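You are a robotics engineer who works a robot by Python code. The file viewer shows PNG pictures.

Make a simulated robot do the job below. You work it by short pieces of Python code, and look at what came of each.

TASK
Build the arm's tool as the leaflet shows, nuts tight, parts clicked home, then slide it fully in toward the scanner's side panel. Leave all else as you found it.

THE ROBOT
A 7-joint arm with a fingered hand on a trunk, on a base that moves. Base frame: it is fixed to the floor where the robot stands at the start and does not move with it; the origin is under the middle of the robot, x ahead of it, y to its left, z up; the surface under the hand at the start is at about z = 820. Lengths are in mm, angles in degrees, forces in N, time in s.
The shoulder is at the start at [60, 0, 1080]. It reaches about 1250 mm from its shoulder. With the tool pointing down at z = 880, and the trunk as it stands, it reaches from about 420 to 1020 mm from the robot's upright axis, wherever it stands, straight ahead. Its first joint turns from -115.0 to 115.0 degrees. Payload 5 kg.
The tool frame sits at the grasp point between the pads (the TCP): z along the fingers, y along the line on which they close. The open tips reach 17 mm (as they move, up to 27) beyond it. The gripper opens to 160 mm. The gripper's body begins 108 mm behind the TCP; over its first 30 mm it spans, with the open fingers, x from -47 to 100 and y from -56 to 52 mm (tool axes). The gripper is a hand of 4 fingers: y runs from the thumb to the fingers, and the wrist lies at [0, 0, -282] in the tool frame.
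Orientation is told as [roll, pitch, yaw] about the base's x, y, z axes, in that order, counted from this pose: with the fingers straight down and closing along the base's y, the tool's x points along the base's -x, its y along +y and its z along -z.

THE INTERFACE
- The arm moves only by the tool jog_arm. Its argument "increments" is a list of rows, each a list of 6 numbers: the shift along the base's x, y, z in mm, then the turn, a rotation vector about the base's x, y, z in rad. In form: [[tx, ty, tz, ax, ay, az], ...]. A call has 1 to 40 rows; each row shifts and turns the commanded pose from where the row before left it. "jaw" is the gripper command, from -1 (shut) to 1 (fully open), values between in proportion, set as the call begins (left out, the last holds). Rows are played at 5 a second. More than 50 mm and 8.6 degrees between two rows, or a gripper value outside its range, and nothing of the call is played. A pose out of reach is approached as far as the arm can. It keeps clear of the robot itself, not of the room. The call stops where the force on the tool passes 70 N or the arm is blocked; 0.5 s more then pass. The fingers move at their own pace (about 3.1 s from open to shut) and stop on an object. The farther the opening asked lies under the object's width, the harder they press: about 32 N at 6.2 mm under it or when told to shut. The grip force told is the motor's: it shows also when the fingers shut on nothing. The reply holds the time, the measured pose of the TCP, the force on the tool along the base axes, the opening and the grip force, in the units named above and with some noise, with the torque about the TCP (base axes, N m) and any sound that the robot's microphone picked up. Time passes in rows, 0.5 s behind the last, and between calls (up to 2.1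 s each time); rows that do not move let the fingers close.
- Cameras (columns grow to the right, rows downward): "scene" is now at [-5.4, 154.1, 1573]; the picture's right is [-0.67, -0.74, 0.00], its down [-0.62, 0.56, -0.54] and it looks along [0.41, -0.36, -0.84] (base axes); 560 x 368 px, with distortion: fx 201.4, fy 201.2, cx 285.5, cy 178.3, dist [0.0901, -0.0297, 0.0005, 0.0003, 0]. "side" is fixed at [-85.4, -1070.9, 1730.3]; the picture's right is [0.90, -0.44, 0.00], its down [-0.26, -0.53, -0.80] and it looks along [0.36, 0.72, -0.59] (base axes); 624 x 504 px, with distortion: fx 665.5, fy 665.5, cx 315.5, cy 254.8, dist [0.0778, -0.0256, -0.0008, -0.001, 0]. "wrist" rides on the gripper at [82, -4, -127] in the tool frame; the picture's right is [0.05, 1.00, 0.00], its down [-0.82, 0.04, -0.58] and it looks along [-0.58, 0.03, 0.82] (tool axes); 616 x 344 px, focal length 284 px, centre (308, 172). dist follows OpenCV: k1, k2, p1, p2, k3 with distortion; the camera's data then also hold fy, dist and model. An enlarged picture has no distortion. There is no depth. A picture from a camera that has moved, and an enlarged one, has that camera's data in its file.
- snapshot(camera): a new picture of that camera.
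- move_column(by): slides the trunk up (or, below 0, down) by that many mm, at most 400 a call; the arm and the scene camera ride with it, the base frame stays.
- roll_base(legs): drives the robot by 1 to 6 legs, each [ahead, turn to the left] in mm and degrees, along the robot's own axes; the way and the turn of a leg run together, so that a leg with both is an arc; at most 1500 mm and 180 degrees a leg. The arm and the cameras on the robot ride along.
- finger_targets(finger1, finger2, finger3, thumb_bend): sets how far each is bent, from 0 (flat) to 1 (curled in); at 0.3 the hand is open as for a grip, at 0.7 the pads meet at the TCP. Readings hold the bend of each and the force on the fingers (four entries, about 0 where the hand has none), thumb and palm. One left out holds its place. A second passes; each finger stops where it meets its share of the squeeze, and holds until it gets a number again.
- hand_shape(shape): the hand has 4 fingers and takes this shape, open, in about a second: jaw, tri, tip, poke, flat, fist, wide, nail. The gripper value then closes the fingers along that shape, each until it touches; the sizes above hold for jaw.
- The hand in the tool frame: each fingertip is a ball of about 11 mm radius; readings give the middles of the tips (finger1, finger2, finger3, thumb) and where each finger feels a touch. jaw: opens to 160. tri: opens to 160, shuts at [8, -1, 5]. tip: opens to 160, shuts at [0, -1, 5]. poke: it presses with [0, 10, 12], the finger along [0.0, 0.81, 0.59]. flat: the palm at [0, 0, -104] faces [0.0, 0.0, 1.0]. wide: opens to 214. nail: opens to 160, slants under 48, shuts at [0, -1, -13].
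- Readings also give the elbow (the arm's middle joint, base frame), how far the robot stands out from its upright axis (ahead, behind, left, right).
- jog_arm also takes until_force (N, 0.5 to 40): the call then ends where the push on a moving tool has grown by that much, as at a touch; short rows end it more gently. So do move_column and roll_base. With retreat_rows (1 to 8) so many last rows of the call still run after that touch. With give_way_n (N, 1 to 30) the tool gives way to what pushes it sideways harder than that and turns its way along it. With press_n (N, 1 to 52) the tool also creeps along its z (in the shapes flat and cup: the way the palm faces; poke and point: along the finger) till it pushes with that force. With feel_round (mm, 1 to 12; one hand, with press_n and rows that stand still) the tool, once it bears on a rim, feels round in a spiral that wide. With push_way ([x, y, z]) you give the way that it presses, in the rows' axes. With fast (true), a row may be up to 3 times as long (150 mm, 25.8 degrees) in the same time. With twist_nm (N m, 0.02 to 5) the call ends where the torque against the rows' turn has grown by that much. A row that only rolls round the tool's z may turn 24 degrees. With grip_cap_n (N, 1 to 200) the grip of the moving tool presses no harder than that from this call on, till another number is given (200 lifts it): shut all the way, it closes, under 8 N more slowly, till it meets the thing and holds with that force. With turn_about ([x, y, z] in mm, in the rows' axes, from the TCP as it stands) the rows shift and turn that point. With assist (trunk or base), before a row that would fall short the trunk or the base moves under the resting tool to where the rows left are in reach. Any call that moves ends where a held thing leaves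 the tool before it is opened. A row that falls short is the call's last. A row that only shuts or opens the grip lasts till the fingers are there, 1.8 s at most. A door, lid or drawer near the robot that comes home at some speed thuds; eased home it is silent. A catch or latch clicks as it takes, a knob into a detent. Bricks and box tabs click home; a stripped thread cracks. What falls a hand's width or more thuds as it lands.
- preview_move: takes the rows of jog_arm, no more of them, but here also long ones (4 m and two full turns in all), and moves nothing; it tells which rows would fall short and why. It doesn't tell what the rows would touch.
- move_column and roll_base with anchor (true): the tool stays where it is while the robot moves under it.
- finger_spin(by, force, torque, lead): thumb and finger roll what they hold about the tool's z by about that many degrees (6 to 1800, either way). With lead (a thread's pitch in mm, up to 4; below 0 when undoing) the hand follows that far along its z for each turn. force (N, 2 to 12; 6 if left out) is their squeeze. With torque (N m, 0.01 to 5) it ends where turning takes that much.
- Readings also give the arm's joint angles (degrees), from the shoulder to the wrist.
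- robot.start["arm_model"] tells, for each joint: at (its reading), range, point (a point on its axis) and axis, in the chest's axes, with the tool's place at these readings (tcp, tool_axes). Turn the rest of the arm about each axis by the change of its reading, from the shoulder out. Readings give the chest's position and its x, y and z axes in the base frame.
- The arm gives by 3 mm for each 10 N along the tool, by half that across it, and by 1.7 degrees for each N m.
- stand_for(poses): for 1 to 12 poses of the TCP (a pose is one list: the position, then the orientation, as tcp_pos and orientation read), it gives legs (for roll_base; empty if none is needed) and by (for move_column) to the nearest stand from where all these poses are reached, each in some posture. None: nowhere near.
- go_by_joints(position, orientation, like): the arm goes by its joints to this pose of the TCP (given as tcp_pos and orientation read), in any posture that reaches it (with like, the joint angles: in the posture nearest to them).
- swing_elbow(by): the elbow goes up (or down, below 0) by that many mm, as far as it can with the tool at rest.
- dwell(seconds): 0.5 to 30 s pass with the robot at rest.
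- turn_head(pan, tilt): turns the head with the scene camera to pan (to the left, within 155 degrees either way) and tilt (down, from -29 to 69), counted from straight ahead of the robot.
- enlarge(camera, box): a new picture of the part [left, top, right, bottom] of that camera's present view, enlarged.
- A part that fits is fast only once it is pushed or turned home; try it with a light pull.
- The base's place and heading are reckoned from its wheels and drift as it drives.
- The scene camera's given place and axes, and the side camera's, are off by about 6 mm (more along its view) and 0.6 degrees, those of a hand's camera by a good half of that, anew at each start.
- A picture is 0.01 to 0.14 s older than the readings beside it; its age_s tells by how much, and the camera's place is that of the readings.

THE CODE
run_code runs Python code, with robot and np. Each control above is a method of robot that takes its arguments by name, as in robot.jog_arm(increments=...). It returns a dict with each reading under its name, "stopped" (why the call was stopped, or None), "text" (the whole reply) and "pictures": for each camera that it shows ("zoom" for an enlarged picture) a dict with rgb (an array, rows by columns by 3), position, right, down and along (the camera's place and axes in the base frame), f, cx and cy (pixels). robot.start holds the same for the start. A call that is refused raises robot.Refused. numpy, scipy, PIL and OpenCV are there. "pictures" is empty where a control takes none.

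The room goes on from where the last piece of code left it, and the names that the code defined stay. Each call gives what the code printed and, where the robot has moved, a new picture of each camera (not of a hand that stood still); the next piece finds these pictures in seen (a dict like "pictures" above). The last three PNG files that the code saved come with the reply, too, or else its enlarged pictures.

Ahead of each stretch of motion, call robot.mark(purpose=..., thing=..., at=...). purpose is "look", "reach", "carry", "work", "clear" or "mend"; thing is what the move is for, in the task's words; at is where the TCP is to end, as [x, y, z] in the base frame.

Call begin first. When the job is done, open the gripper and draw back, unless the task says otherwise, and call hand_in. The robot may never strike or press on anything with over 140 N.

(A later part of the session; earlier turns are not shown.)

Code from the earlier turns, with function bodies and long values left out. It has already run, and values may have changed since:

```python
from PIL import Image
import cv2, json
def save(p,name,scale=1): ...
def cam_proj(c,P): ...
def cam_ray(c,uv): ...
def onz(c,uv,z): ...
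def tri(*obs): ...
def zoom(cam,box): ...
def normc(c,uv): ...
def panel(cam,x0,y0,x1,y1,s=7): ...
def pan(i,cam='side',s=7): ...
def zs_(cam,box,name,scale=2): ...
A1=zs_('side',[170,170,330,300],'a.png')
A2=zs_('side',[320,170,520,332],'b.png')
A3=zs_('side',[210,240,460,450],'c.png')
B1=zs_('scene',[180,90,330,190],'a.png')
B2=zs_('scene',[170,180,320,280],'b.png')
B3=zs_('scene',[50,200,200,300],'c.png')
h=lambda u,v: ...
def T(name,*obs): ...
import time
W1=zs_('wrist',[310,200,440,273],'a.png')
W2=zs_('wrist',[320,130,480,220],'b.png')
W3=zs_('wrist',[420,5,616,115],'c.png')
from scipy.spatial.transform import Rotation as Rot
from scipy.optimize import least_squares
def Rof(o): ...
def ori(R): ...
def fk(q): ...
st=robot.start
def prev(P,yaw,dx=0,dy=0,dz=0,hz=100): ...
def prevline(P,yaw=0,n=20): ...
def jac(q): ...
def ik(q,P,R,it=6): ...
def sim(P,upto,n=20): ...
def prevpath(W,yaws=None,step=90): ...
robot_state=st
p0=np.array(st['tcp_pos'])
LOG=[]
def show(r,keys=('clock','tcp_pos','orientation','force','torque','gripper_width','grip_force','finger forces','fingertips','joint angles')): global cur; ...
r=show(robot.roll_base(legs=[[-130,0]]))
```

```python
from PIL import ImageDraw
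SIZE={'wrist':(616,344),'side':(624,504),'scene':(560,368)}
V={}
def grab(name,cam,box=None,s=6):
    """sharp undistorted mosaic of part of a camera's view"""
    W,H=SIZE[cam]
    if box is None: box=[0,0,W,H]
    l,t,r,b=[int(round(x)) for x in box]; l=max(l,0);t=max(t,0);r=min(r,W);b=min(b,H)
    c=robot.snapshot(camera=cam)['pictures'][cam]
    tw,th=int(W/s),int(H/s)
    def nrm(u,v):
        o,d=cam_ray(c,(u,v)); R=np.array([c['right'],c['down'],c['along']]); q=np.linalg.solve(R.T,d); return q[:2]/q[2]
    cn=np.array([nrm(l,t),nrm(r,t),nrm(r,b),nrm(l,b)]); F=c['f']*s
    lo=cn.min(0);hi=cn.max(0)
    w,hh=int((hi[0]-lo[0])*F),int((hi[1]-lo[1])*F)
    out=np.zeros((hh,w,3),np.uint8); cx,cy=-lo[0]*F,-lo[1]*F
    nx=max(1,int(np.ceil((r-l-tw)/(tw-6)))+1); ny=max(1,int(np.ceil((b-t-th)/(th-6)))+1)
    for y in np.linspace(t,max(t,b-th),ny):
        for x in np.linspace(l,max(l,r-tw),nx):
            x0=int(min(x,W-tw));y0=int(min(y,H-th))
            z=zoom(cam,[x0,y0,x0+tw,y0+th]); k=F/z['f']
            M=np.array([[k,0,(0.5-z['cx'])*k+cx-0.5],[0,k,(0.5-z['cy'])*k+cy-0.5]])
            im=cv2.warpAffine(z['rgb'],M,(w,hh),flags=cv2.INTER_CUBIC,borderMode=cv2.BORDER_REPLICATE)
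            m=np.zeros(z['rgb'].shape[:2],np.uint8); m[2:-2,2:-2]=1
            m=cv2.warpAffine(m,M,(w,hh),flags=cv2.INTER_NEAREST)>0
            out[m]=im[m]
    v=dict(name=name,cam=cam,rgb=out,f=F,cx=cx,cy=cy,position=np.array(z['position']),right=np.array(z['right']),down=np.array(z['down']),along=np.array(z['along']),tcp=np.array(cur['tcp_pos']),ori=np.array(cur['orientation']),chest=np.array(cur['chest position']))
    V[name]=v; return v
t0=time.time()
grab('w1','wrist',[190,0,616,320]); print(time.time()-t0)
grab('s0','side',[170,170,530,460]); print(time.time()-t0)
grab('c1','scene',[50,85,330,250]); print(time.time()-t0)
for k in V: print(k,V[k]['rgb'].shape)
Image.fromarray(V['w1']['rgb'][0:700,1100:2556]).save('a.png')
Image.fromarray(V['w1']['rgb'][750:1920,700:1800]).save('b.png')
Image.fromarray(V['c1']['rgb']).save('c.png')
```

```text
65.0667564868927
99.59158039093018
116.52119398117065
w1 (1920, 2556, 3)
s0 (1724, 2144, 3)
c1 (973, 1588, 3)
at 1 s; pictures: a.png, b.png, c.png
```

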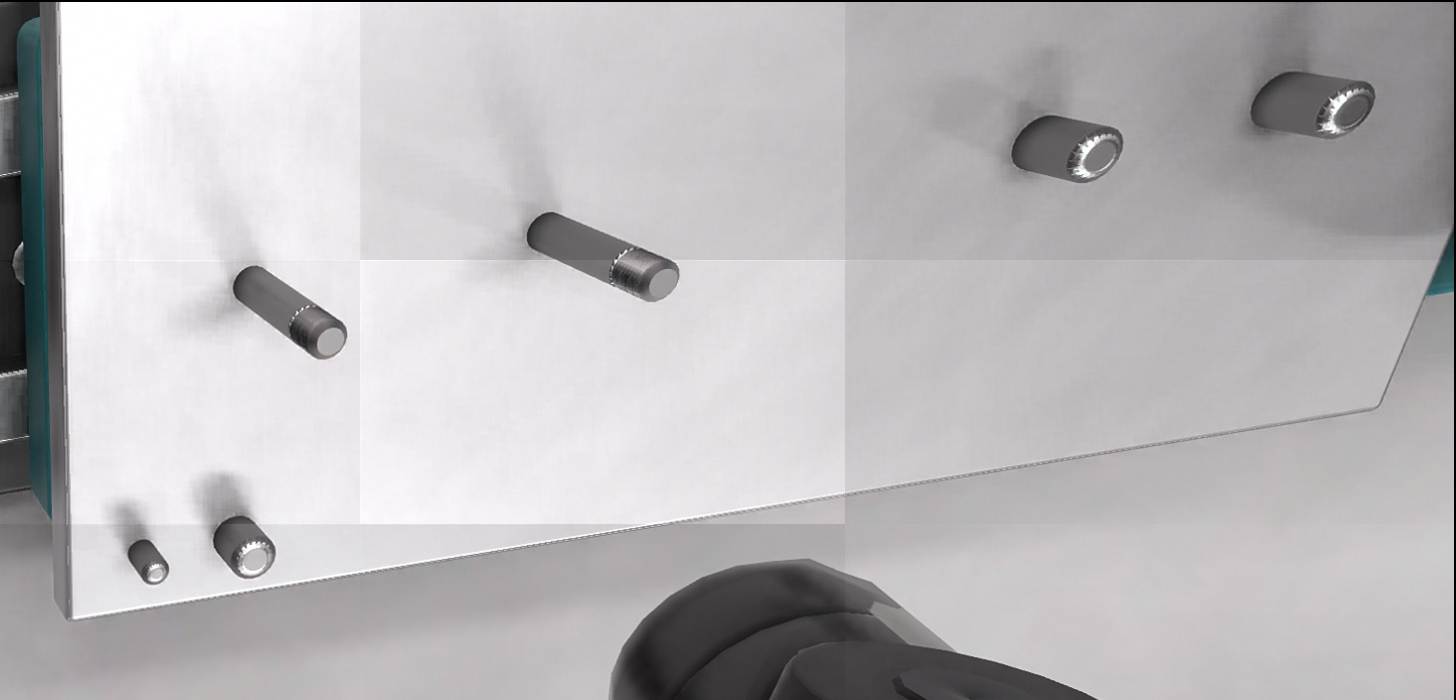

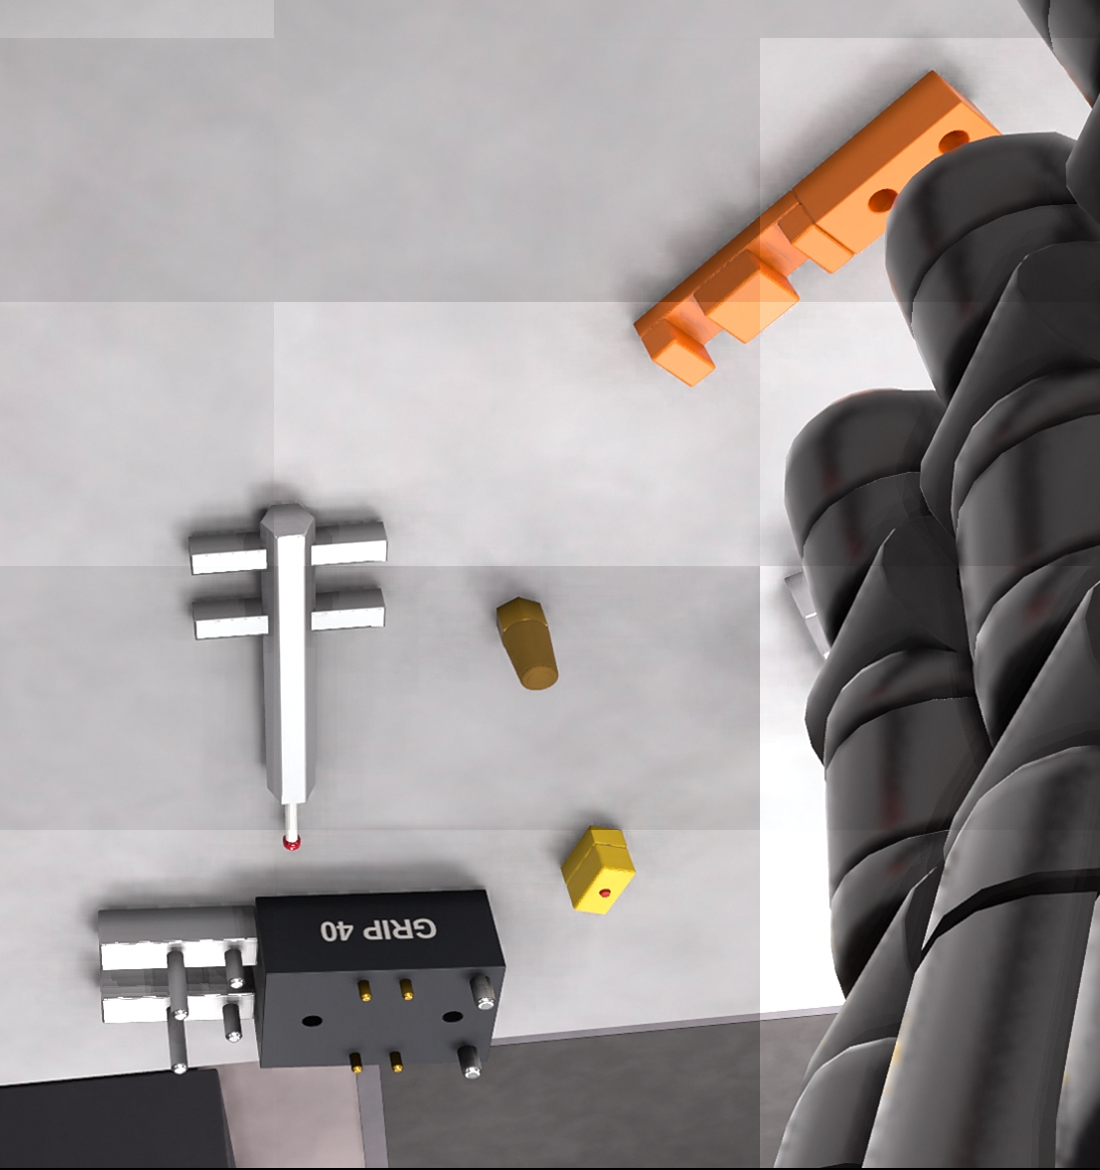

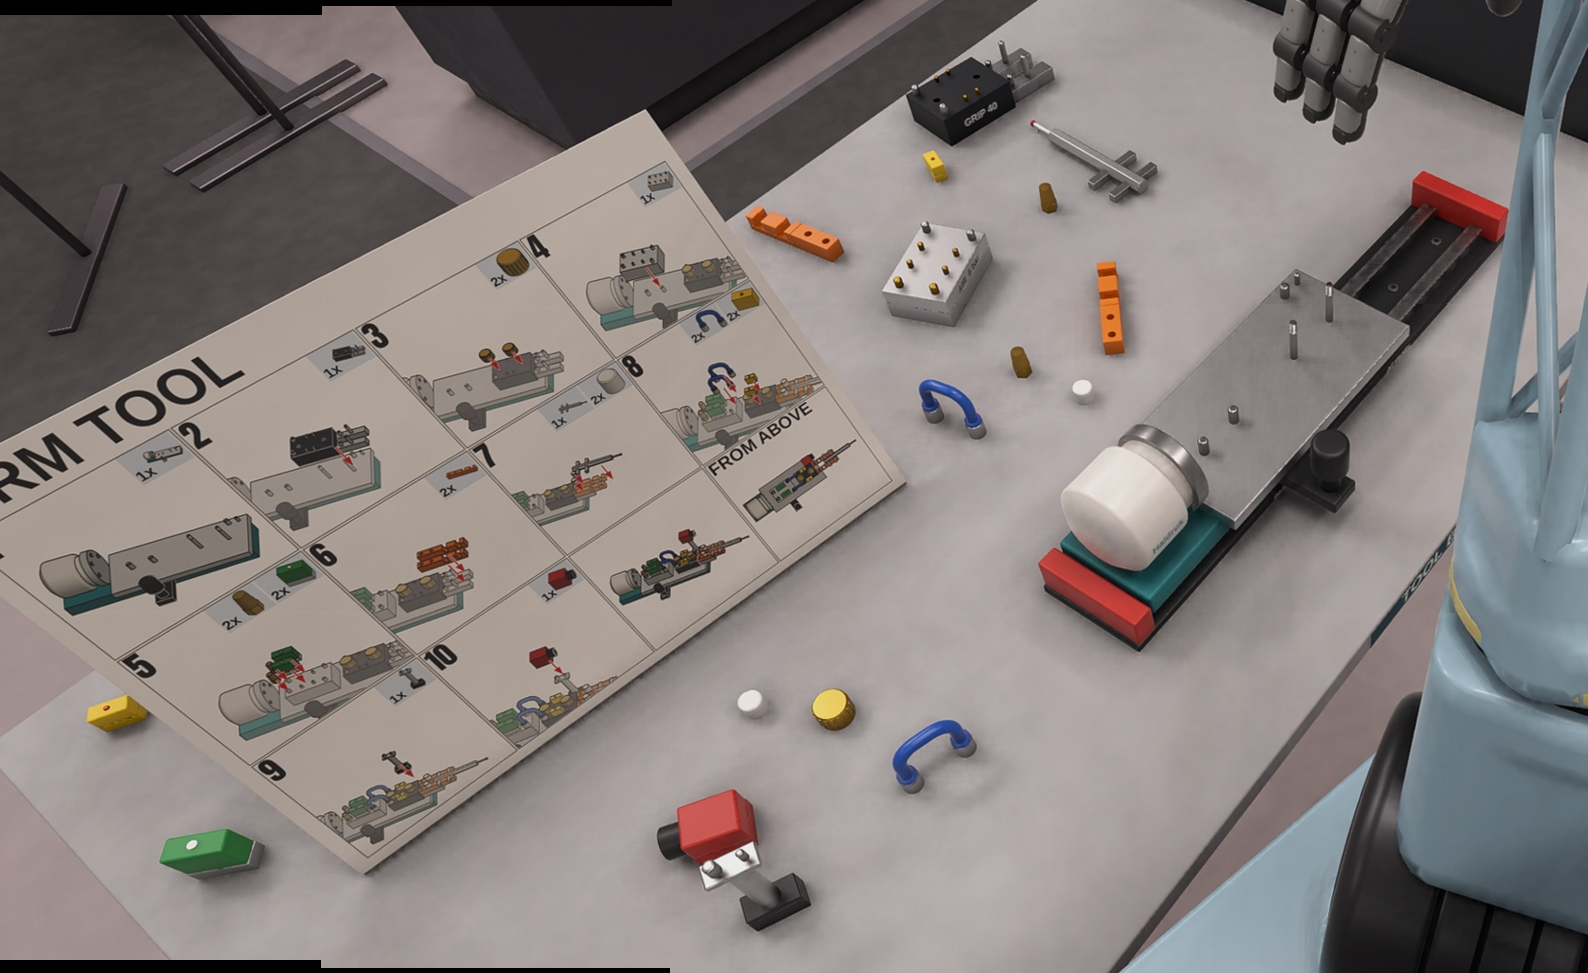

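```python
Image.fromarray(V['s0']['rgb'][600:1300,500:1400]).resize((1350,1050),Image.LANCZOS).save('a.png')
Image.fromarray(V['s0']['rgb'][250:1000,1200:2144]).resize((1416,1125),Image.LANCZOS).save('b.png')
```

```text
at 1 s; pictures: a.png, b.png
```

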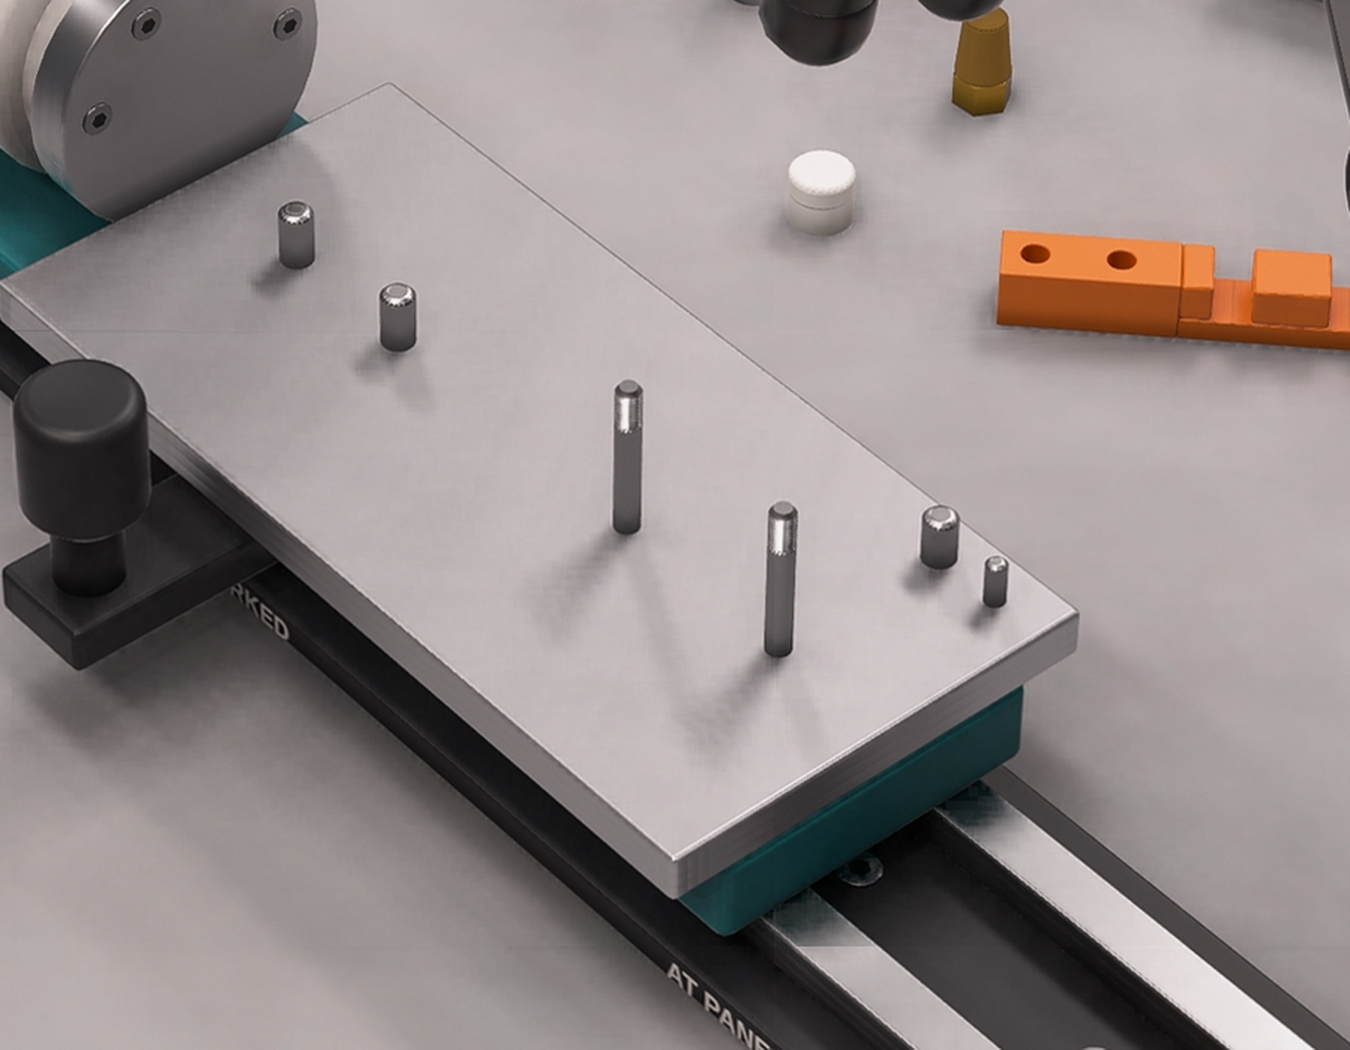

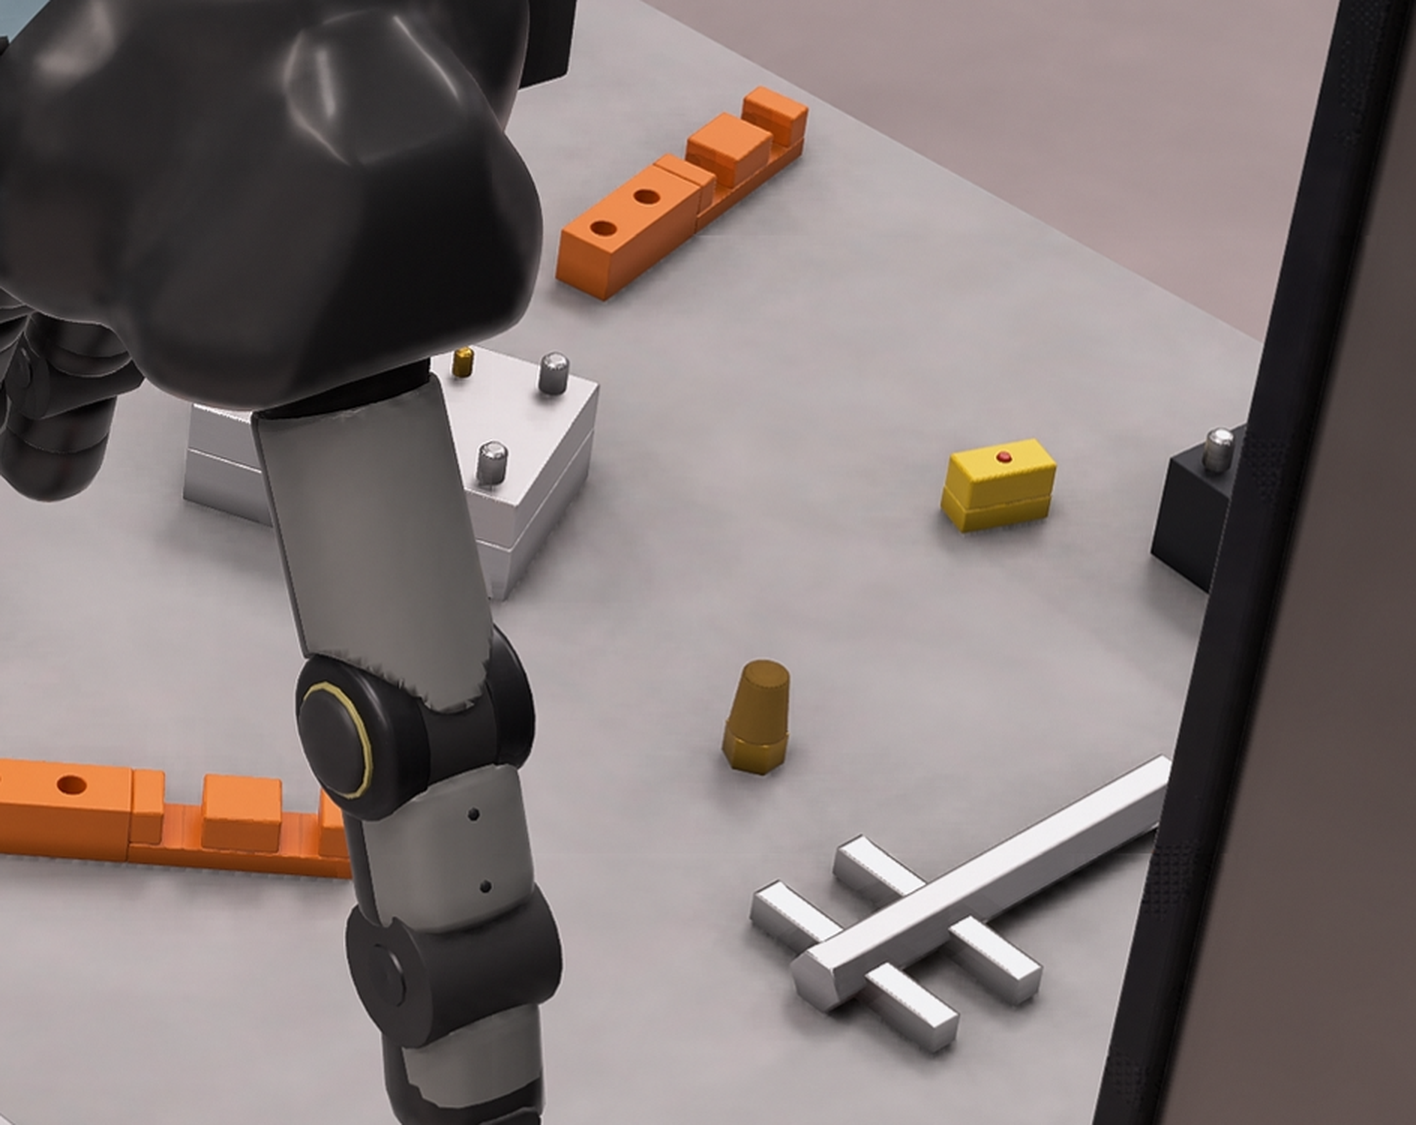

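```python
from scipy.sparse import lil_matrix
OBS={}
def ob(view,off,sc,**pts):
    for k,(u,v) in pts.items(): OBS[(view,k)]=(off[0]+u/sc,off[1]+v/sc)
def reg(name,z,cam,pose):
    v=dict(z); v.update(name=name,cam=cam,pose=pose); V[name]=v
for n,z in [('W1',W1),('W2',W2),('W3',W3)]: reg(n,z,'wrist','old')
for n,z in [('B1',B1),('B2',B2),('B3',B3)]: reg(n,z,'scene','old')
for n,z in [('A1',A1),('A2',A2),('A3',A3)]: reg(n,z,'side',None)
V['w1']['pose']='p1'; V['c1']['pose']='p1c'; V['s0']['pose']=None
ob('w1',(1100,0),1,stud2=(330,341),stud1=(664,283),pin2=(1100,155),pin1=(1353,110),mpin1=(254,559),mpin2=(156,573),pcFF=(72,619),pcRF=(1379,406))
ob('w1',(700,750),1,o1h2=(882,200),sil2=(539,677),y1=(605,893),ruby=(291,843),bh1=(453,1016),bh2=(312,1021),bpN=(486,1001),bpF=(473,1072),bsN=(181,1015),bsF=(179,1068),bc=(504,965),prA=(387,560),prB=(193,575))
ob('s0',(500,600),1.5,stud1=(628.5,386),stud2=(783,508),pin1=(296,209),pin2=(398,291),mpin1=(940.5,514),mpin2=(996,562),pcRF=(389,83),pcFF=(1079,612),pcFN=(675,859),cap1=(822,171),o1h1=(1035,253),o1h2=(1122,259))
ob('s0',(1200,250),1.5,o2h1=(603,228),o2h2=(647,196),y1=(1004,456),sil2=(766,673),bpN=(1220,435),mnF=(555,359),mnN=(493,448))
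ob('c1',(0,0),1,stud1=(1293,323),stud2=(1329,285),pin1=(1203,440),pin2=(1233,408),mpin1=(1284,286),mpin2=(1297,272),pcFN=(1410,327),pcRN=(1233,524),cap1=(1081,388),o1h1=(1112,334),o1h2=(1110,317),o2h1=(825,241),o2h2=(808,233),y1=(933,159),sil2=(1046,187),ruby=(1033,124),bh1=(938,100),bh2=(976,77),bpN=(943,105),mnN=(971,232),mnF=(925,224),cap2=(749,701),nut1=(831,705),mtB=(711,866),mtS=(742,853),sil1=(1018,352))
ob('W1',(0,0),2,y1=(1107,259),ruby=(538,167),bh1=(825,500),bh2=(571,508),bpN=(889,463),bpF=(858,607),bsN=(335,489),bsF=(330,600),bc=(925,393))
ob('W2',(0,0),2,sil2=(751,358),ruby=(362,671))
ob('W3',(0,0),2,o1h1=(562,275),o1h2=(464,368),cap1=(912,117),sil1=(896,470))
ob('A1',(0,0),2,nut1=(567,484),cap2=(642,400),mtB=(151,203),mtS=(157,236))
ob('A2',(0,0),2,sil1=(277,634),cap1=(164,743))
ob('A3',(0,0),2,pcRN=(234,297))
ob('B2',(0,0),2,nut1=(366,358),cap2=(256,354),mtB=(229,618),mtS=(270,597))
ob('B1',(0,0),2,stud1=(893,494),stud2=(937,446),pin1=(780,654),pin2=(817,610),sil2=(542,294),sil1=(519,521),cap1=(604,571),y1=(391,254),mnN=(450,357),mnF=(389,348))
CAL={'wrist':np.zeros(6),'scene':np.zeros(6),'side':np.zeros(6)}; POSE={}; PT={}
PRI={'wrist':[3,3,4,.35,.35,.35],'scene':[5,5,8,.6,.6,.6],'side':[5,5,8,.6,.6,.6]}
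def camRt(v,cal=None,pose=None):
    cal=CAL[v['cam']] if cal is None else cal
    R=np.array([v['right'],v['down'],v['along']]).T
    U,_,Vt=np.linalg.svd(R); R=U@Vt
    t=np.array(v['position'])+R@cal[:3]; R=R@Rot.from_rotvec(np.radians(cal[3:])).as_matrix()
    if pose is None: pose=POSE.get(v.get('pose'),np.zeros(6))
    dR=Rot.from_rotvec(np.radians(pose[3:])).as_matrix()
    c=np.zeros(3) if v.get('pose')=='old' else t
    return dR@R, c+dR@(t-c)+pose[:3]
def cc(v):
    v=V[v] if isinstance(v,str) else v
    R,t=camRt(v); return dict(position=t,right=R[:,0],down=R[:,1],along=R[:,2],f=v['f'],cx=v['cx'],cy=v['cy'])
EXTRA=[]   # soft constraints: functions of the dict of points
def bundle(verbose=True):
    cnt={}
    for (v,p) in OBS: cnt.setdefault(p,set()).add((V[v]['cam'],V[v]['pose']))
    pts=[p for p in cnt if len(cnt[p])>=2]
    obs=[(v,p,uv) for (v,p),uv in OBS.items() if p in pts]
    poses=sorted({V[v]['pose'] for v,_,_ in obs}-{None}); cams=list(CAL)
    for p in pts:
        if p not in PT: PT[p]=tri(*[(cc(v),uv) for v,q,uv in obs if q==p])[0]
    x0=np.r_[np.concatenate([CAL[c] for c in cams]),np.concatenate([POSE.get(p,np.zeros(6)) for p in poses]),np.concatenate([PT[p] for p in pts])]
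    views=sorted({v for v,_,_ in obs}); byv={v:[(pts.index(p),uv) for w,p,uv in obs if w==v] for v in views}
    o1=18; o2=18+6*len(poses)
    def res(x,raw=False):
        X=x[o2:].reshape(-1,3); out=[]; rw={}
        for v in views:
            vv=V[v]; i=cams.index(vv['cam'])
            ps=np.zeros(6) if vv['pose'] is None else x[o1+6*poses.index(vv['pose']):][:6]
            R,t=camRt(vv,x[6*i:6*i+6],ps)
            idx=[a for a,_ in byv[v]]; uv=np.array([b for _,b in byv[v]])
            q=(X[idx]-t)@R; e=np.c_[vv['f']*q[:,0]/q[:,2]+vv['cx'],vv['f']*q[:,1]/q[:,2]+vv['cy']]-uv
            sg=np.sqrt(0.8**2+(0.07*vv['f']/q[:,2])**2)
            out.append((e/sg[:,None]).ravel()); rw[v]=[(pts[a],e[k]) for k,a in enumerate(idx)]
        if raw: return rw
        for i,c in enumerate(cams): out.append(x[6*i:6*i+6]/PRI[c])
        for i,p in enumerate(poses): out.append(x[o1+6*i:o1+6*i+6]/([3,3,.7,.05,.05,.2] if p=='old' else [.4,.4,.4,.05,.05,.05]))
        D=dict(zip(pts,X))
        for f in EXTRA: out.append(np.atleast_1d(f(D)))
        return np.concatenate(out)
    s=least_squares(res,x0,loss='soft_l1',f_scale=2.5)
    x=s.x; C=np.linalg.inv(s.jac.T@s.jac); sd=np.sqrt(np.diag(C))
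    for i,c in enumerate(cams): CAL[c]=x[6*i:6*i+6]; print(c,CAL[c],'+-',sd[6*i:6*i+6])
    for i,p in enumerate(poses): POSE[p]=x[o1+6*i:o1+6*i+6]
    for i,p in enumerate(pts): PT[p]=x[o2+3*i:o2+3*i+3]
    rw=res(x,True)
    print('rms',{v:round(float(np.sqrt(np.mean([e@e for _,e in rw[v]]))),1) for v in rw})
    print('big',[(v,p,e.round(1).tolist()) for v in rw for p,e in rw[v] if np.linalg.norm(e)>3])
    if verbose:
        for p in poses: print(p,POSE[p])
        for i,p in enumerate(pts): print(p,PT[p],sd[o2+3*i:o2+3*i+3].round(1))
EXTRA.append(lambda D:[(D['stud1'][2]-D['stud2'][2])/.1,(D['pin1'][2]-D['pin2'][2])/.1,(D['pcFF'][2]-D['pcRF'][2])/.2,(D['pcFF'][2]-D['pcFN'][2])/.2,(D['pcRN'][2]-D['pcFN'][2])/.3,(D['sil1'][2]-D['sil2'][2])/.2,(D['cap1'][2]-D['cap2'][2])/.3,(D['o1h1'][2]-D['o2h1'][2])/.2,(D['o1h2'][2]-D['o2h2'][2])/.2])
bundle()
```

```text
wrist [-1.91 -2.36 -1.   -0.07  0.3  -0.13] +- [2.65 2.55 3.36 0.13 0.2  0.19]
scene [-4.55  0.88 -1.84  0.24 -0.05  0.1 ] +- [3.94 3.64 5.32 0.15 0.21 0.19]
side [ 2.71 -3.81  2.75  0.13  0.4   0.11] +- [3.73 3.2  6.15 0.12 0.19 0.15]
rms {'A1': 0.5, 'A2': 0.4, 'A3': 0.5, 'B1': 0.8, 'B2': 0.4, 'W1': 0.7, 'W2': 0.4, 'W3': 0.5, 'c1': 0.8, 's0': 0.6, 'w1': 0.6}
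big []
old [-0.64 -1.15 -0.01 -0.01 -0.01 -0.01]
p1 [-0.25  0.05  0.05  0.02  0.01  0.02]
p1c [ 0.24 -0.04 -0.06  0.   -0.03  0.01]
stud2 [ 363.84 -294.27  914.62] [3.2 2.9 3.9]
stud1 [ 353.08 -247.6   914.64] [3.2 3.  3.9]
pin2 [ 335.48 -174.02  890.95] [3.3 3.1 4. ]
pin1 [ 327.37 -139.03  890.95] [3.3 3.2 4. ]
mpin1 [ 406.54 -285.61  888.3 ] [3.4 3.  4.1]
mpin2 [ 410.17 -302.29  887.75] [3.4 3.  4.1]
pcFF [ 424.47 -311.61  875.27] [3.5 3.  4.1]
pcRF [372.88 -90.11 875.28] [3.5 3.6 4.1]
o1h2 [ 513.83 -185.7   841.31] [3.9 3.4 4.4]
sil2 [ 672.96 -232.94  850.73] [4.7 3.6 4.3]
y1 [ 783.5  -182.54  842.89] [5.4 3.9 4.5]
ruby [ 775.84 -286.21  833.02] [5.4 3.7 4.6]
bh1 [ 835.97 -225.06  856.2 ] [5.8 4.  4.4]
bh2 [ 842.54 -271.95  855.25] [5.9 3.9 4.5]
bpN [ 815.53 -220.01  863.57] [5.5 3.9 4.4]
bpF [ 860.12 -214.27  861.86] [6.5 4.2 4.7]
bsN [ 831.52 -318.83  861.42] [6.1 3.8 4.7]
bsF [ 863.87 -315.66  861.37] [6.5 3.9 4.7]
bc [ 805.92 -214.07  855.95] [5.9 4.  4.7]
pcFN [ 317.49 -336.91  875.31] [3.1 2.8 4.1]
cap1 [ 469.22 -123.49  838.07] [3.9 3.5 4.3]
o1h1 [ 497.06 -174.79  841.25] [3.9 3.4 4.4]
o2h1 [753.98 -54.99 841.24] [5.4 4.3 4.4]
o2h2 [772.65 -48.38 841.36] [5.5 4.3 4.4]
mnF [ 689.03 -122.23  863.73] [4.9 3.9 4.3]
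mnN [ 654.33 -146.12  864.06] [4.7 3.7 4.3]
pcRN [ 265.64 -114.48  875.24] [3.3 3.3 4.1]
cap2 [393.43 205.37 838.06] [4.2 4.9 4.4]
nut1 [352.17 165.77 842.31] [4.  4.7 4.4]
mtB [260.98 265.08 913.05] [4.  5.2 4.1]
mtS [257.4  248.85 911.25] [4.  5.  4.1]
sil1 [ 525.12 -102.95  850.75] [4.1 3.7 4.3]
at 1 s; pictures: none, as the robot has not moved
```

```python
def ikb(P,yaw,q0=None,ch=None):
    ch=np.array(cur['chest position']) if ch is None else ch
    P=np.array(P,float)-ch; az=np.degrees(np.arctan2(P[1],P[0]-60))
    if q0 is None: q0=[-az,40,0,80,0,60,az-90-yaw]
    return ik(q0,P,Rof([0,0,yaw]),12)
q=ikb([770,-225,950],-82); print(q)
robot.mark(purpose='reach',thing='black gripper body',at=[770,-225,950])
try:
    r=show(robot.go_by_joints(position=[770,-225,950],orientation=[0,0,-82],like=[float(a) for a in q]))
except robot.Refused as e: print('refused',e)
```

```text
[ 14.99  52.99  -0.    56.76   0.02  70.26 -22.99]
refused it found no way there; nothing moved
at 1 s; pictures: scene, wrist, side
```

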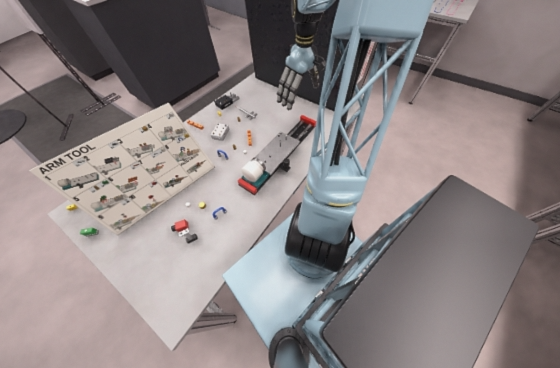

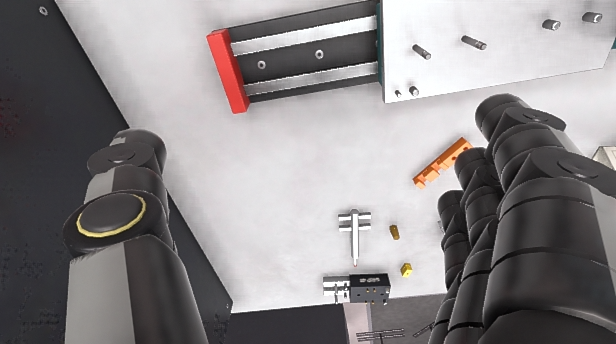

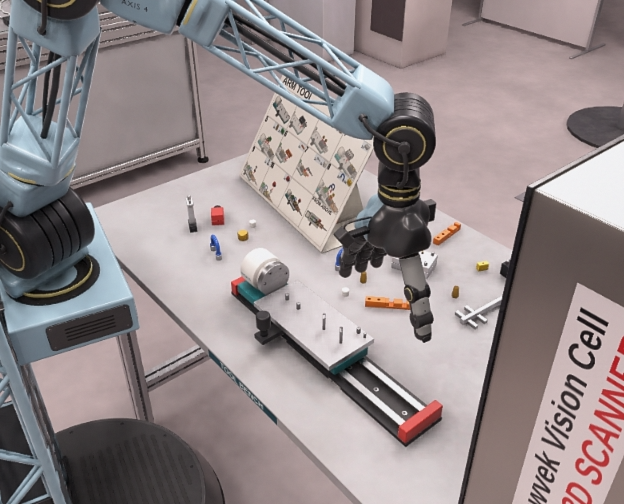

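```python
robot_state=cur
z=zs_('scene',[250,190,400,300],'a.png')
z=zs_('side',[0,170,150,370],'b.png')
p0=np.array(cur['tcp_pos']); S=np.array(cur['chest position'])+[60,0,0]
for D in (962,):
  for az in range(-58,-30,2):
    a=np.radians(az); P=np.array([S[0]+D*np.cos(a),S[1]+D*np.sin(a),S[2]-282])
    P1=np.array([S[0]+900*np.cos(np.radians(-58)),S[1]+900*np.sin(np.radians(-58)),P[2]])
    P2=np.array([S[0]+D*np.cos(np.radians(-58)),S[1]+D*np.sin(np.radians(-58)),P[2]])
    r=robot.preview_move(increments=[list(P1-p0)+[0,0,-.5],list(P2-P1)+[0,0,0],list(P-P2)+[0,0,0]])
    print(D,az,r['text'].split('\n')[0][:200])
```

```text
962 -58 every row is in reach
962 -56 every row is in reach
962 -54 every row is in reach
962 -52 every row is in reach
962 -50 every row is in reach
962 -48 would fall short: row 3 (row 3: the arm would meet the robot's body; short by 21.0 mm and 0.0 degrees; the last pose is in reach with the trunk moved by 50.0 mm; with assist the robot looks for a plac
962 -46 would fall short: row 3 (row 3: the arm would meet the robot's body; short by 42.0 mm and 0.0 degrees; the last pose is in reach with the trunk moved by 50.0 mm; with assist the robot looks for a plac
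962 -44 would fall short: row 3 (row 3: the arm would meet the robot's body; short by 59.0 mm and 0.0 degrees; the last pose is in reach with the trunk moved by 50.0 mm; with assist the robot looks for a plac
962 -42 would fall short: row 3 (row 3: the arm would meet the robot's body; short by 68.0 mm and 0.0 degrees; the last pose is in reach with the trunk moved by 50.0 mm; with assist the robot looks for a plac
962 -40 would fall short: row 3 (row 3: the arm would meet the robot's body; short by 86.0 mm and 0.0 degrees; another posture of the arm reaches the last pose; with assist the robot looks for a place from wh
962 -38 would fall short: row 3 (row 3: the arm would meet the robot's body; short by 108.0 mm and 0.0 degrees; the last pose is in reach with the trunk moved by 50.0 mm; with assist the robot looks for a pla
962 -36 would fall short: row 3 (row 3: the arm would meet the robot's body; short by 126.0 mm and 0.0 degrees; another posture of the arm reaches the last pose; with assist the robot looks for a place from w
962 -34 would fall short: row 3 (row 3: the arm would meet the robot's body; short by 144.0 mm and 0.0 degrees; another posture of the arm reaches the last pose; with assist the robot looks for a place from w
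962 -32 would fall short: row 3 (row 3: the arm would meet the robot's body; short by 156.0 mm and 0.0 degrees; another posture of the arm reaches the last pose; with assist the robot looks for a place from w
at 1 s; pictures: scene, wrist, side, a.png, b.png
```

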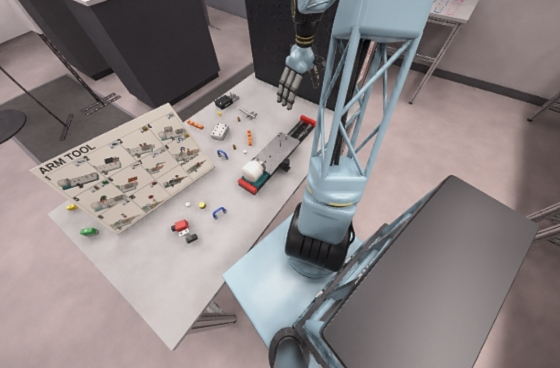

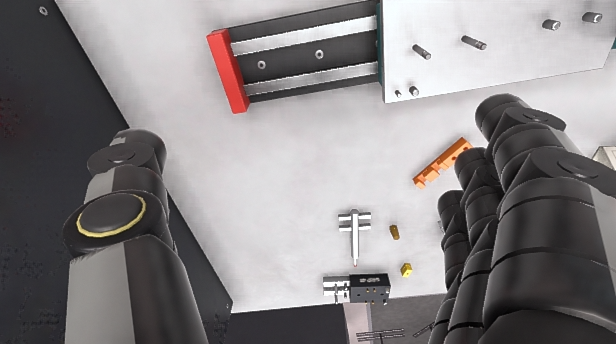

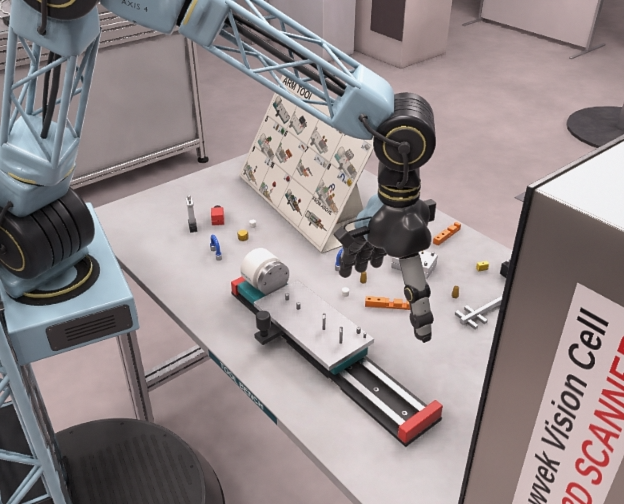

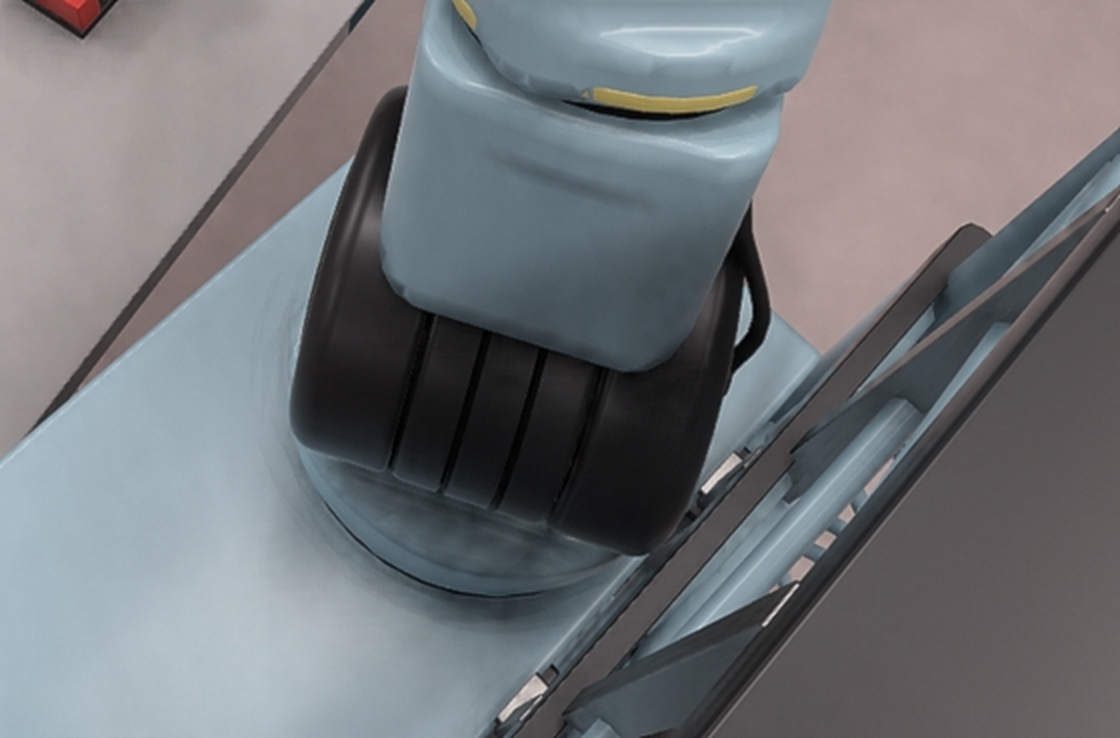

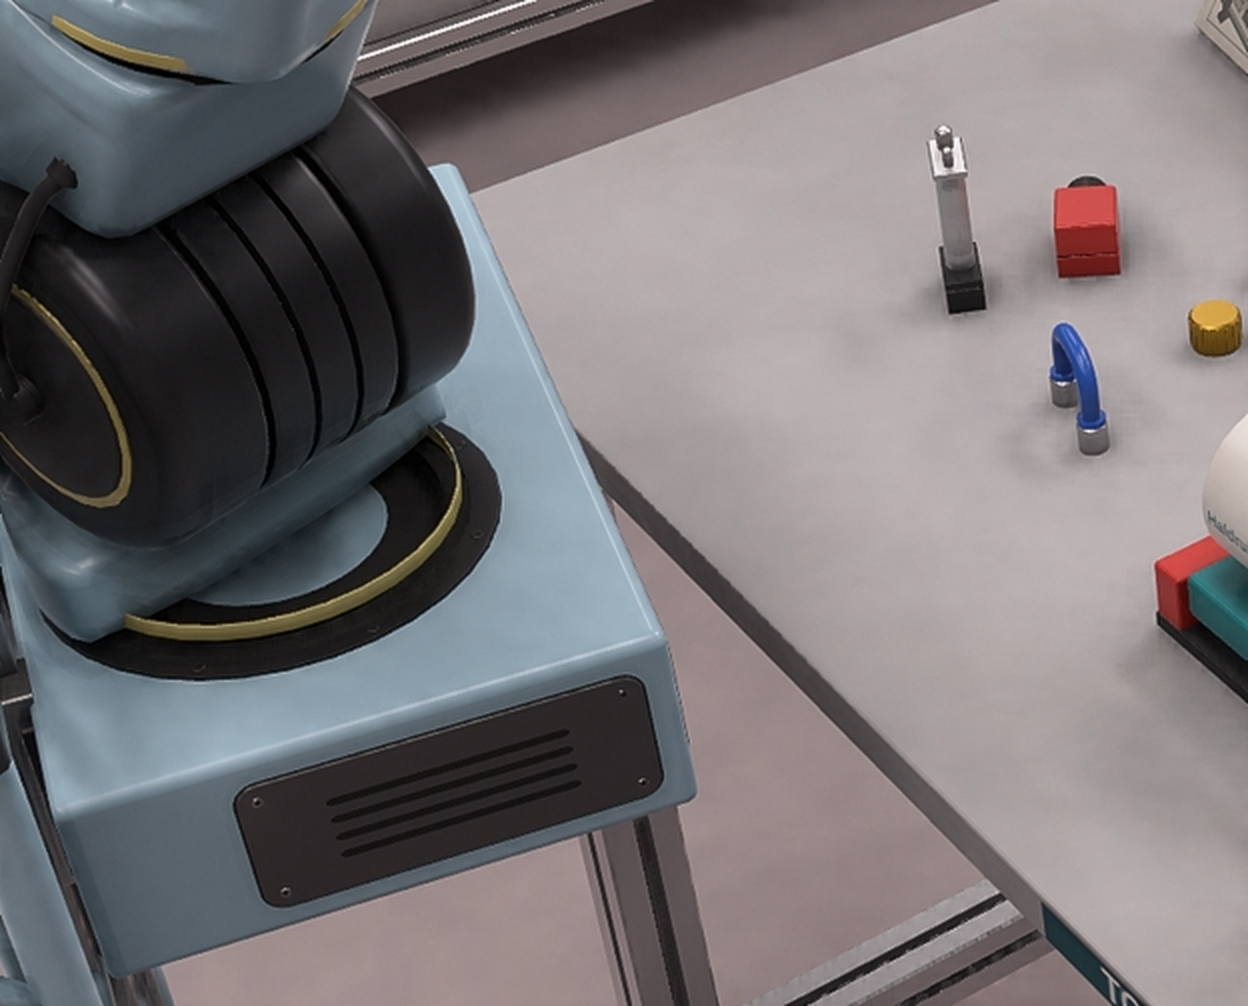

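```python
robot.mark(purpose='reach',thing='black gripper body (raise the trunk so the shoulder can turn)',at=[390,-400,1056])
r=show(robot.move_column(by=120,anchor=True)); print(r['chest position'],r['trunk travel left (down, up)'])
robot_state=cur
print(prevpath([[770,-225,950],[839,-248,900],[839,-248,850]],[-82,-82,-82],step=50))
print(prevpath([[450,0,1150],[400,500,1150],[674,534,1000],[674,534,840]],[0,0,0,0],step=60))
print(prevpath([[350,0,1000],[270,150,950],[270,150,860]],[-60,-90,-90],step=50))
```

```text
clock: 3.9 | tcp_pos: [390.2, -399.5, 1055.3] | orientation: [0.0, -0.1, -0.1] | force: [-0.5, 0.6, 0.4] | torque: [0.03, 0.02, -0.04] | gripper_width: 160.3 | grip_force: 0.0 | finger forces: [0.0, 0.0, 0.0, 0.1, 0.0, 0.1] | fingertips: [[30.4, 90.0, 6.1], [-0.4, 90.2, 6.7], [-30.2, 90.1, 5.9], [0.4, -91.6, 3.8]] | joint angles: [58.0, 26.8, 21.6, 109.3, -13.2, 46.3, -119.3]
[-130.6, 0.3, 1197.4] [-555.0, 435.0]
([9, 11, 12], 'every row is in reach')
([7, 16, 22, 25], 'every row is in reach')
([9, 13, 15], 'every row is in reach')
at 4 s; pictures: scene, wrist, side
```

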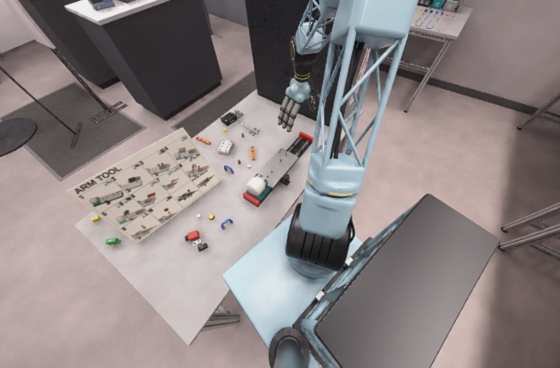

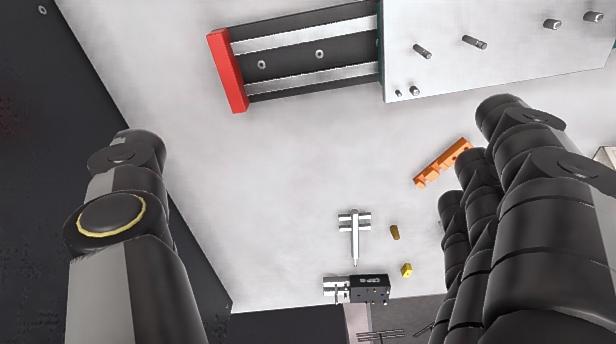

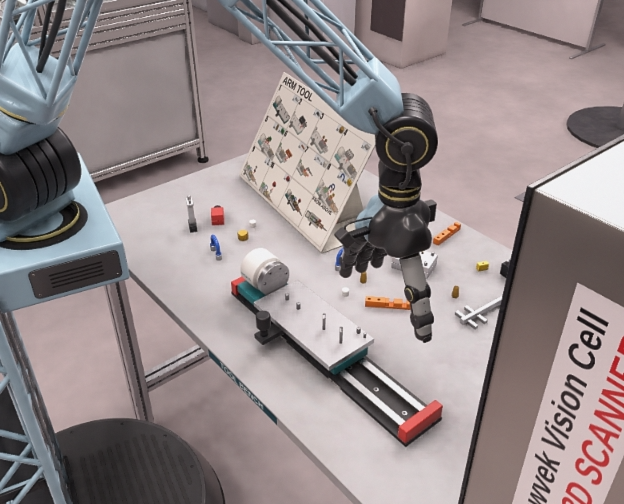

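```python
def J(w): return float(np.clip(w/80-1,-1,1))
def pose_now():
    return np.array(cur['tcp_pos'],float), Rof(cur['orientation'])
def mkrows(W,yaw=None,vmax=45,wmax=8.0,acc=14,round_r=40,vend=None,turn=(0,1),o=None,start=None):
    """smooth rows through waypoints W; yaw: final absolute yaw (unwrapped from YAW); turn: share of the path in which the hand turns"""
    p0,Rn=pose_now()
    if start is not None: p0=np.array(start,float)
    pts=[p0]+[np.array(w,float) for w in W]
    dense=[pts[0]]
    for i in range(1,len(pts)-1):
        a,b,c=pts[i-1],pts[i],pts[i+1]; la,lc=np.linalg.norm(a-b),np.linalg.norm(c-b)
        r=min(round_r,la*.5,lc*.5); A=b+(a-b)/la*r; C=b+(c-b)/lc*r
        for t in np.linspace(0,1,12): dense.append((1-t)**2*A+2*t*(1-t)*b+t*t*C)
    dense.append(pts[-1]); dense=np.array(dense)
    s=np.r_[0,np.cumsum(np.linalg.norm(np.diff(dense,axis=0),axis=1))]; L=max(s[-1],1e-6)
    y0=yaw_now(); o0=np.array(cur['orientation'][:2],float)
    dy=0 if yaw is None else yaw-y0
    o1=o0 if (yaw is None and o is None) else np.array([0.,0.] if o is None else o)
    ang=np.sqrt(dy**2+np.sum((o1-o0)**2))
    N=400; u=np.linspace(0,1,N+1)
    f=np.clip((u-turn[0])/(turn[1]-turn[0]),0,1)
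    if ang>12: f=0.5*f+0.5*(3*f**2-2*f**3)
    df=np.gradient(f,u)
    ds=np.maximum(L,ang*df*vmax/wmax)/N          # pseudo length
    S=np.r_[0,np.cumsum((ds[1:]+ds[:-1])/2)]; T=S[-1]
    v=np.minimum(vmax,np.minimum(np.sqrt(2*acc*S+4),np.sqrt(2*(acc if vend is None else vend)*(T-S)+4)))
    tt=np.r_[0,np.cumsum(np.diff(S)/((v[1:]+v[:-1])/2))]
    n=max(1,int(np.ceil(tt[-1]))); uu=np.interp(np.linspace(0,tt[-1],n+1),tt,u)
    P=np.c_[[np.interp(uu*L,s,dense[:,k]) for k in range(3)]].T; F=np.interp(uu,u,f)
    Rs=[Rof([*(o0+(o1-o0)*a),y0+dy*a]) for a in F]
    return [[float(x) for x in np.r_[P[i+1]-P[i],Rot.from_matrix(Rs[i+1]@Rs[i].T).as_rotvec()]] for i in range(n)]
def yaw_now():
    y=cur['orientation'][2]; q=cur['joint angles']; p=np.array(cur['tcp_pos'])-cur['chest position']
    est=np.degrees(np.arctan2(p[1],p[0]-60))-90-q[6]
    return y+360*np.round((est-y)/360)
def go(W,yaw=None,w=None,check=True,still=0,kw={},**k):
    rows=mkrows(W,yaw,**k)+[[0.]*6]*still
    if check and len(rows)>5:
        t=robot.preview_move(increments=rows[:40])['text'].split('\n')[0]
        if 'every row' not in t: print('NOT MOVED:',t); return None
    a=dict(kw)
    if w is not None: a['jaw']=J(w)
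    while rows:
        r=robot.jog_arm(increments=rows[:40],**a); rows=rows[40:]
        if r['stopped']: break
    return show(r)
def sheet(v,box=None,sc=1,name='a.png',marks=None):
    v=V[v]; im=v['rgb']
    if box is None: box=[0,0,im.shape[1],im.shape[0]]
    I=Image.fromarray(im).crop(box); I=I.resize((int(I.width*sc),int(I.height*sc)),Image.LANCZOS)
    I.save(name); print(name,'view',v['name'],'off',box[:2],'sc',sc,'size',I.size)
robot.mark(purpose='reach',thing='black gripper body',at=[815,-240,930])
r=go([[815,-240,930]],yaw=-82,w=92)
```

```text
clock: 7.4 | tcp_pos: [815.4, -239.4, 931.6] | orientation: [-0.2, 0.3, -81.9] | force: [0.5, 0.4, -0.2] | torque: [-0.02, -0.02, 0.03] | gripper_width: 92.1 | grip_force: 0.1 | finger forces: [0.0, 0.1, 0.0, 0.0, 0.0, 0.1] | fingertips: [[30.5, 56.1, 6.3], [-0.6, 55.6, 5.9], [-30.3, 56.5, 6.1], [-0.6, -57.8, 5.7]] | joint angles: [15.4, 67.2, 0.7, 45.4, -0.5, 67.5, -23.1]
  extra: {"joints allow a turn about the tool's z of": [210.0, -160.0]}
at 7 s; pictures: scene, wrist, side
```

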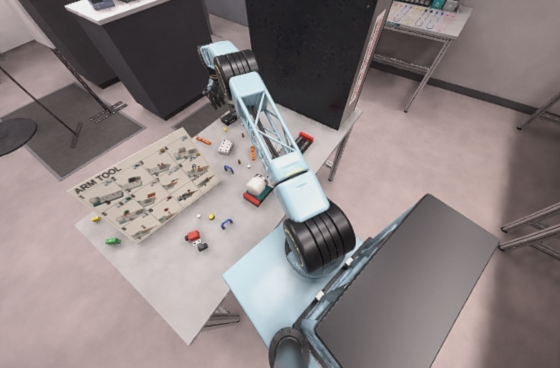

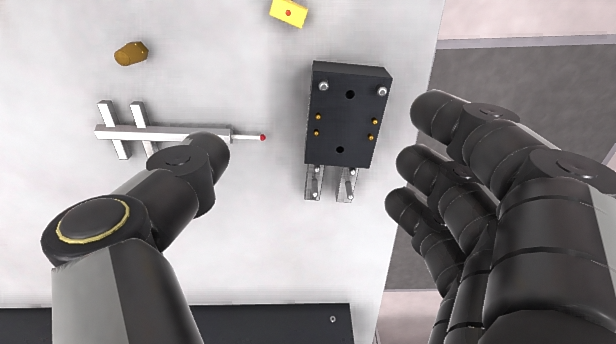

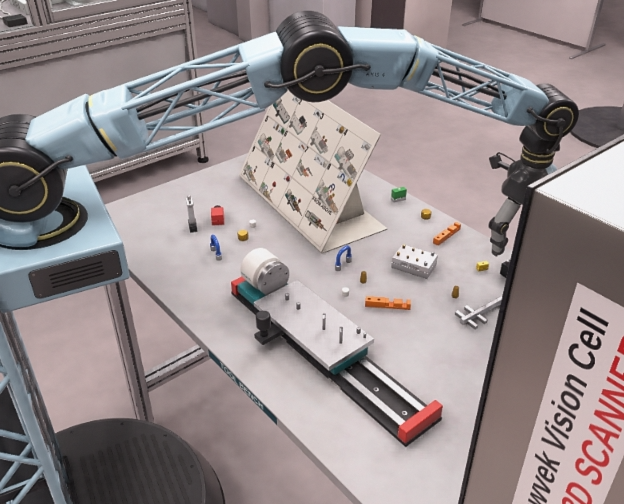

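```python
v=grab('w2','wrist',[90,0,400,212]); v['pose']='p2'
v=grab('s1','side',[325,175,520,335]); v['pose']=None
sheet('w2',[950,0,1860,1272],1,'a.png'); sheet('w2',[0,150,1150,1000],1,'b.png'); sheet('s1',None,1.2,'c.png')
```

```text
a.png view w2 off [950, 0] sc 1 size (910, 1272)
b.png view w2 off [0, 150] sc 1 size (1150, 850)
c.png view s1 off [0, 0] sc 1.2 size (1393, 1149)
at 7 s; pictures: a.png, b.png, c.png
```

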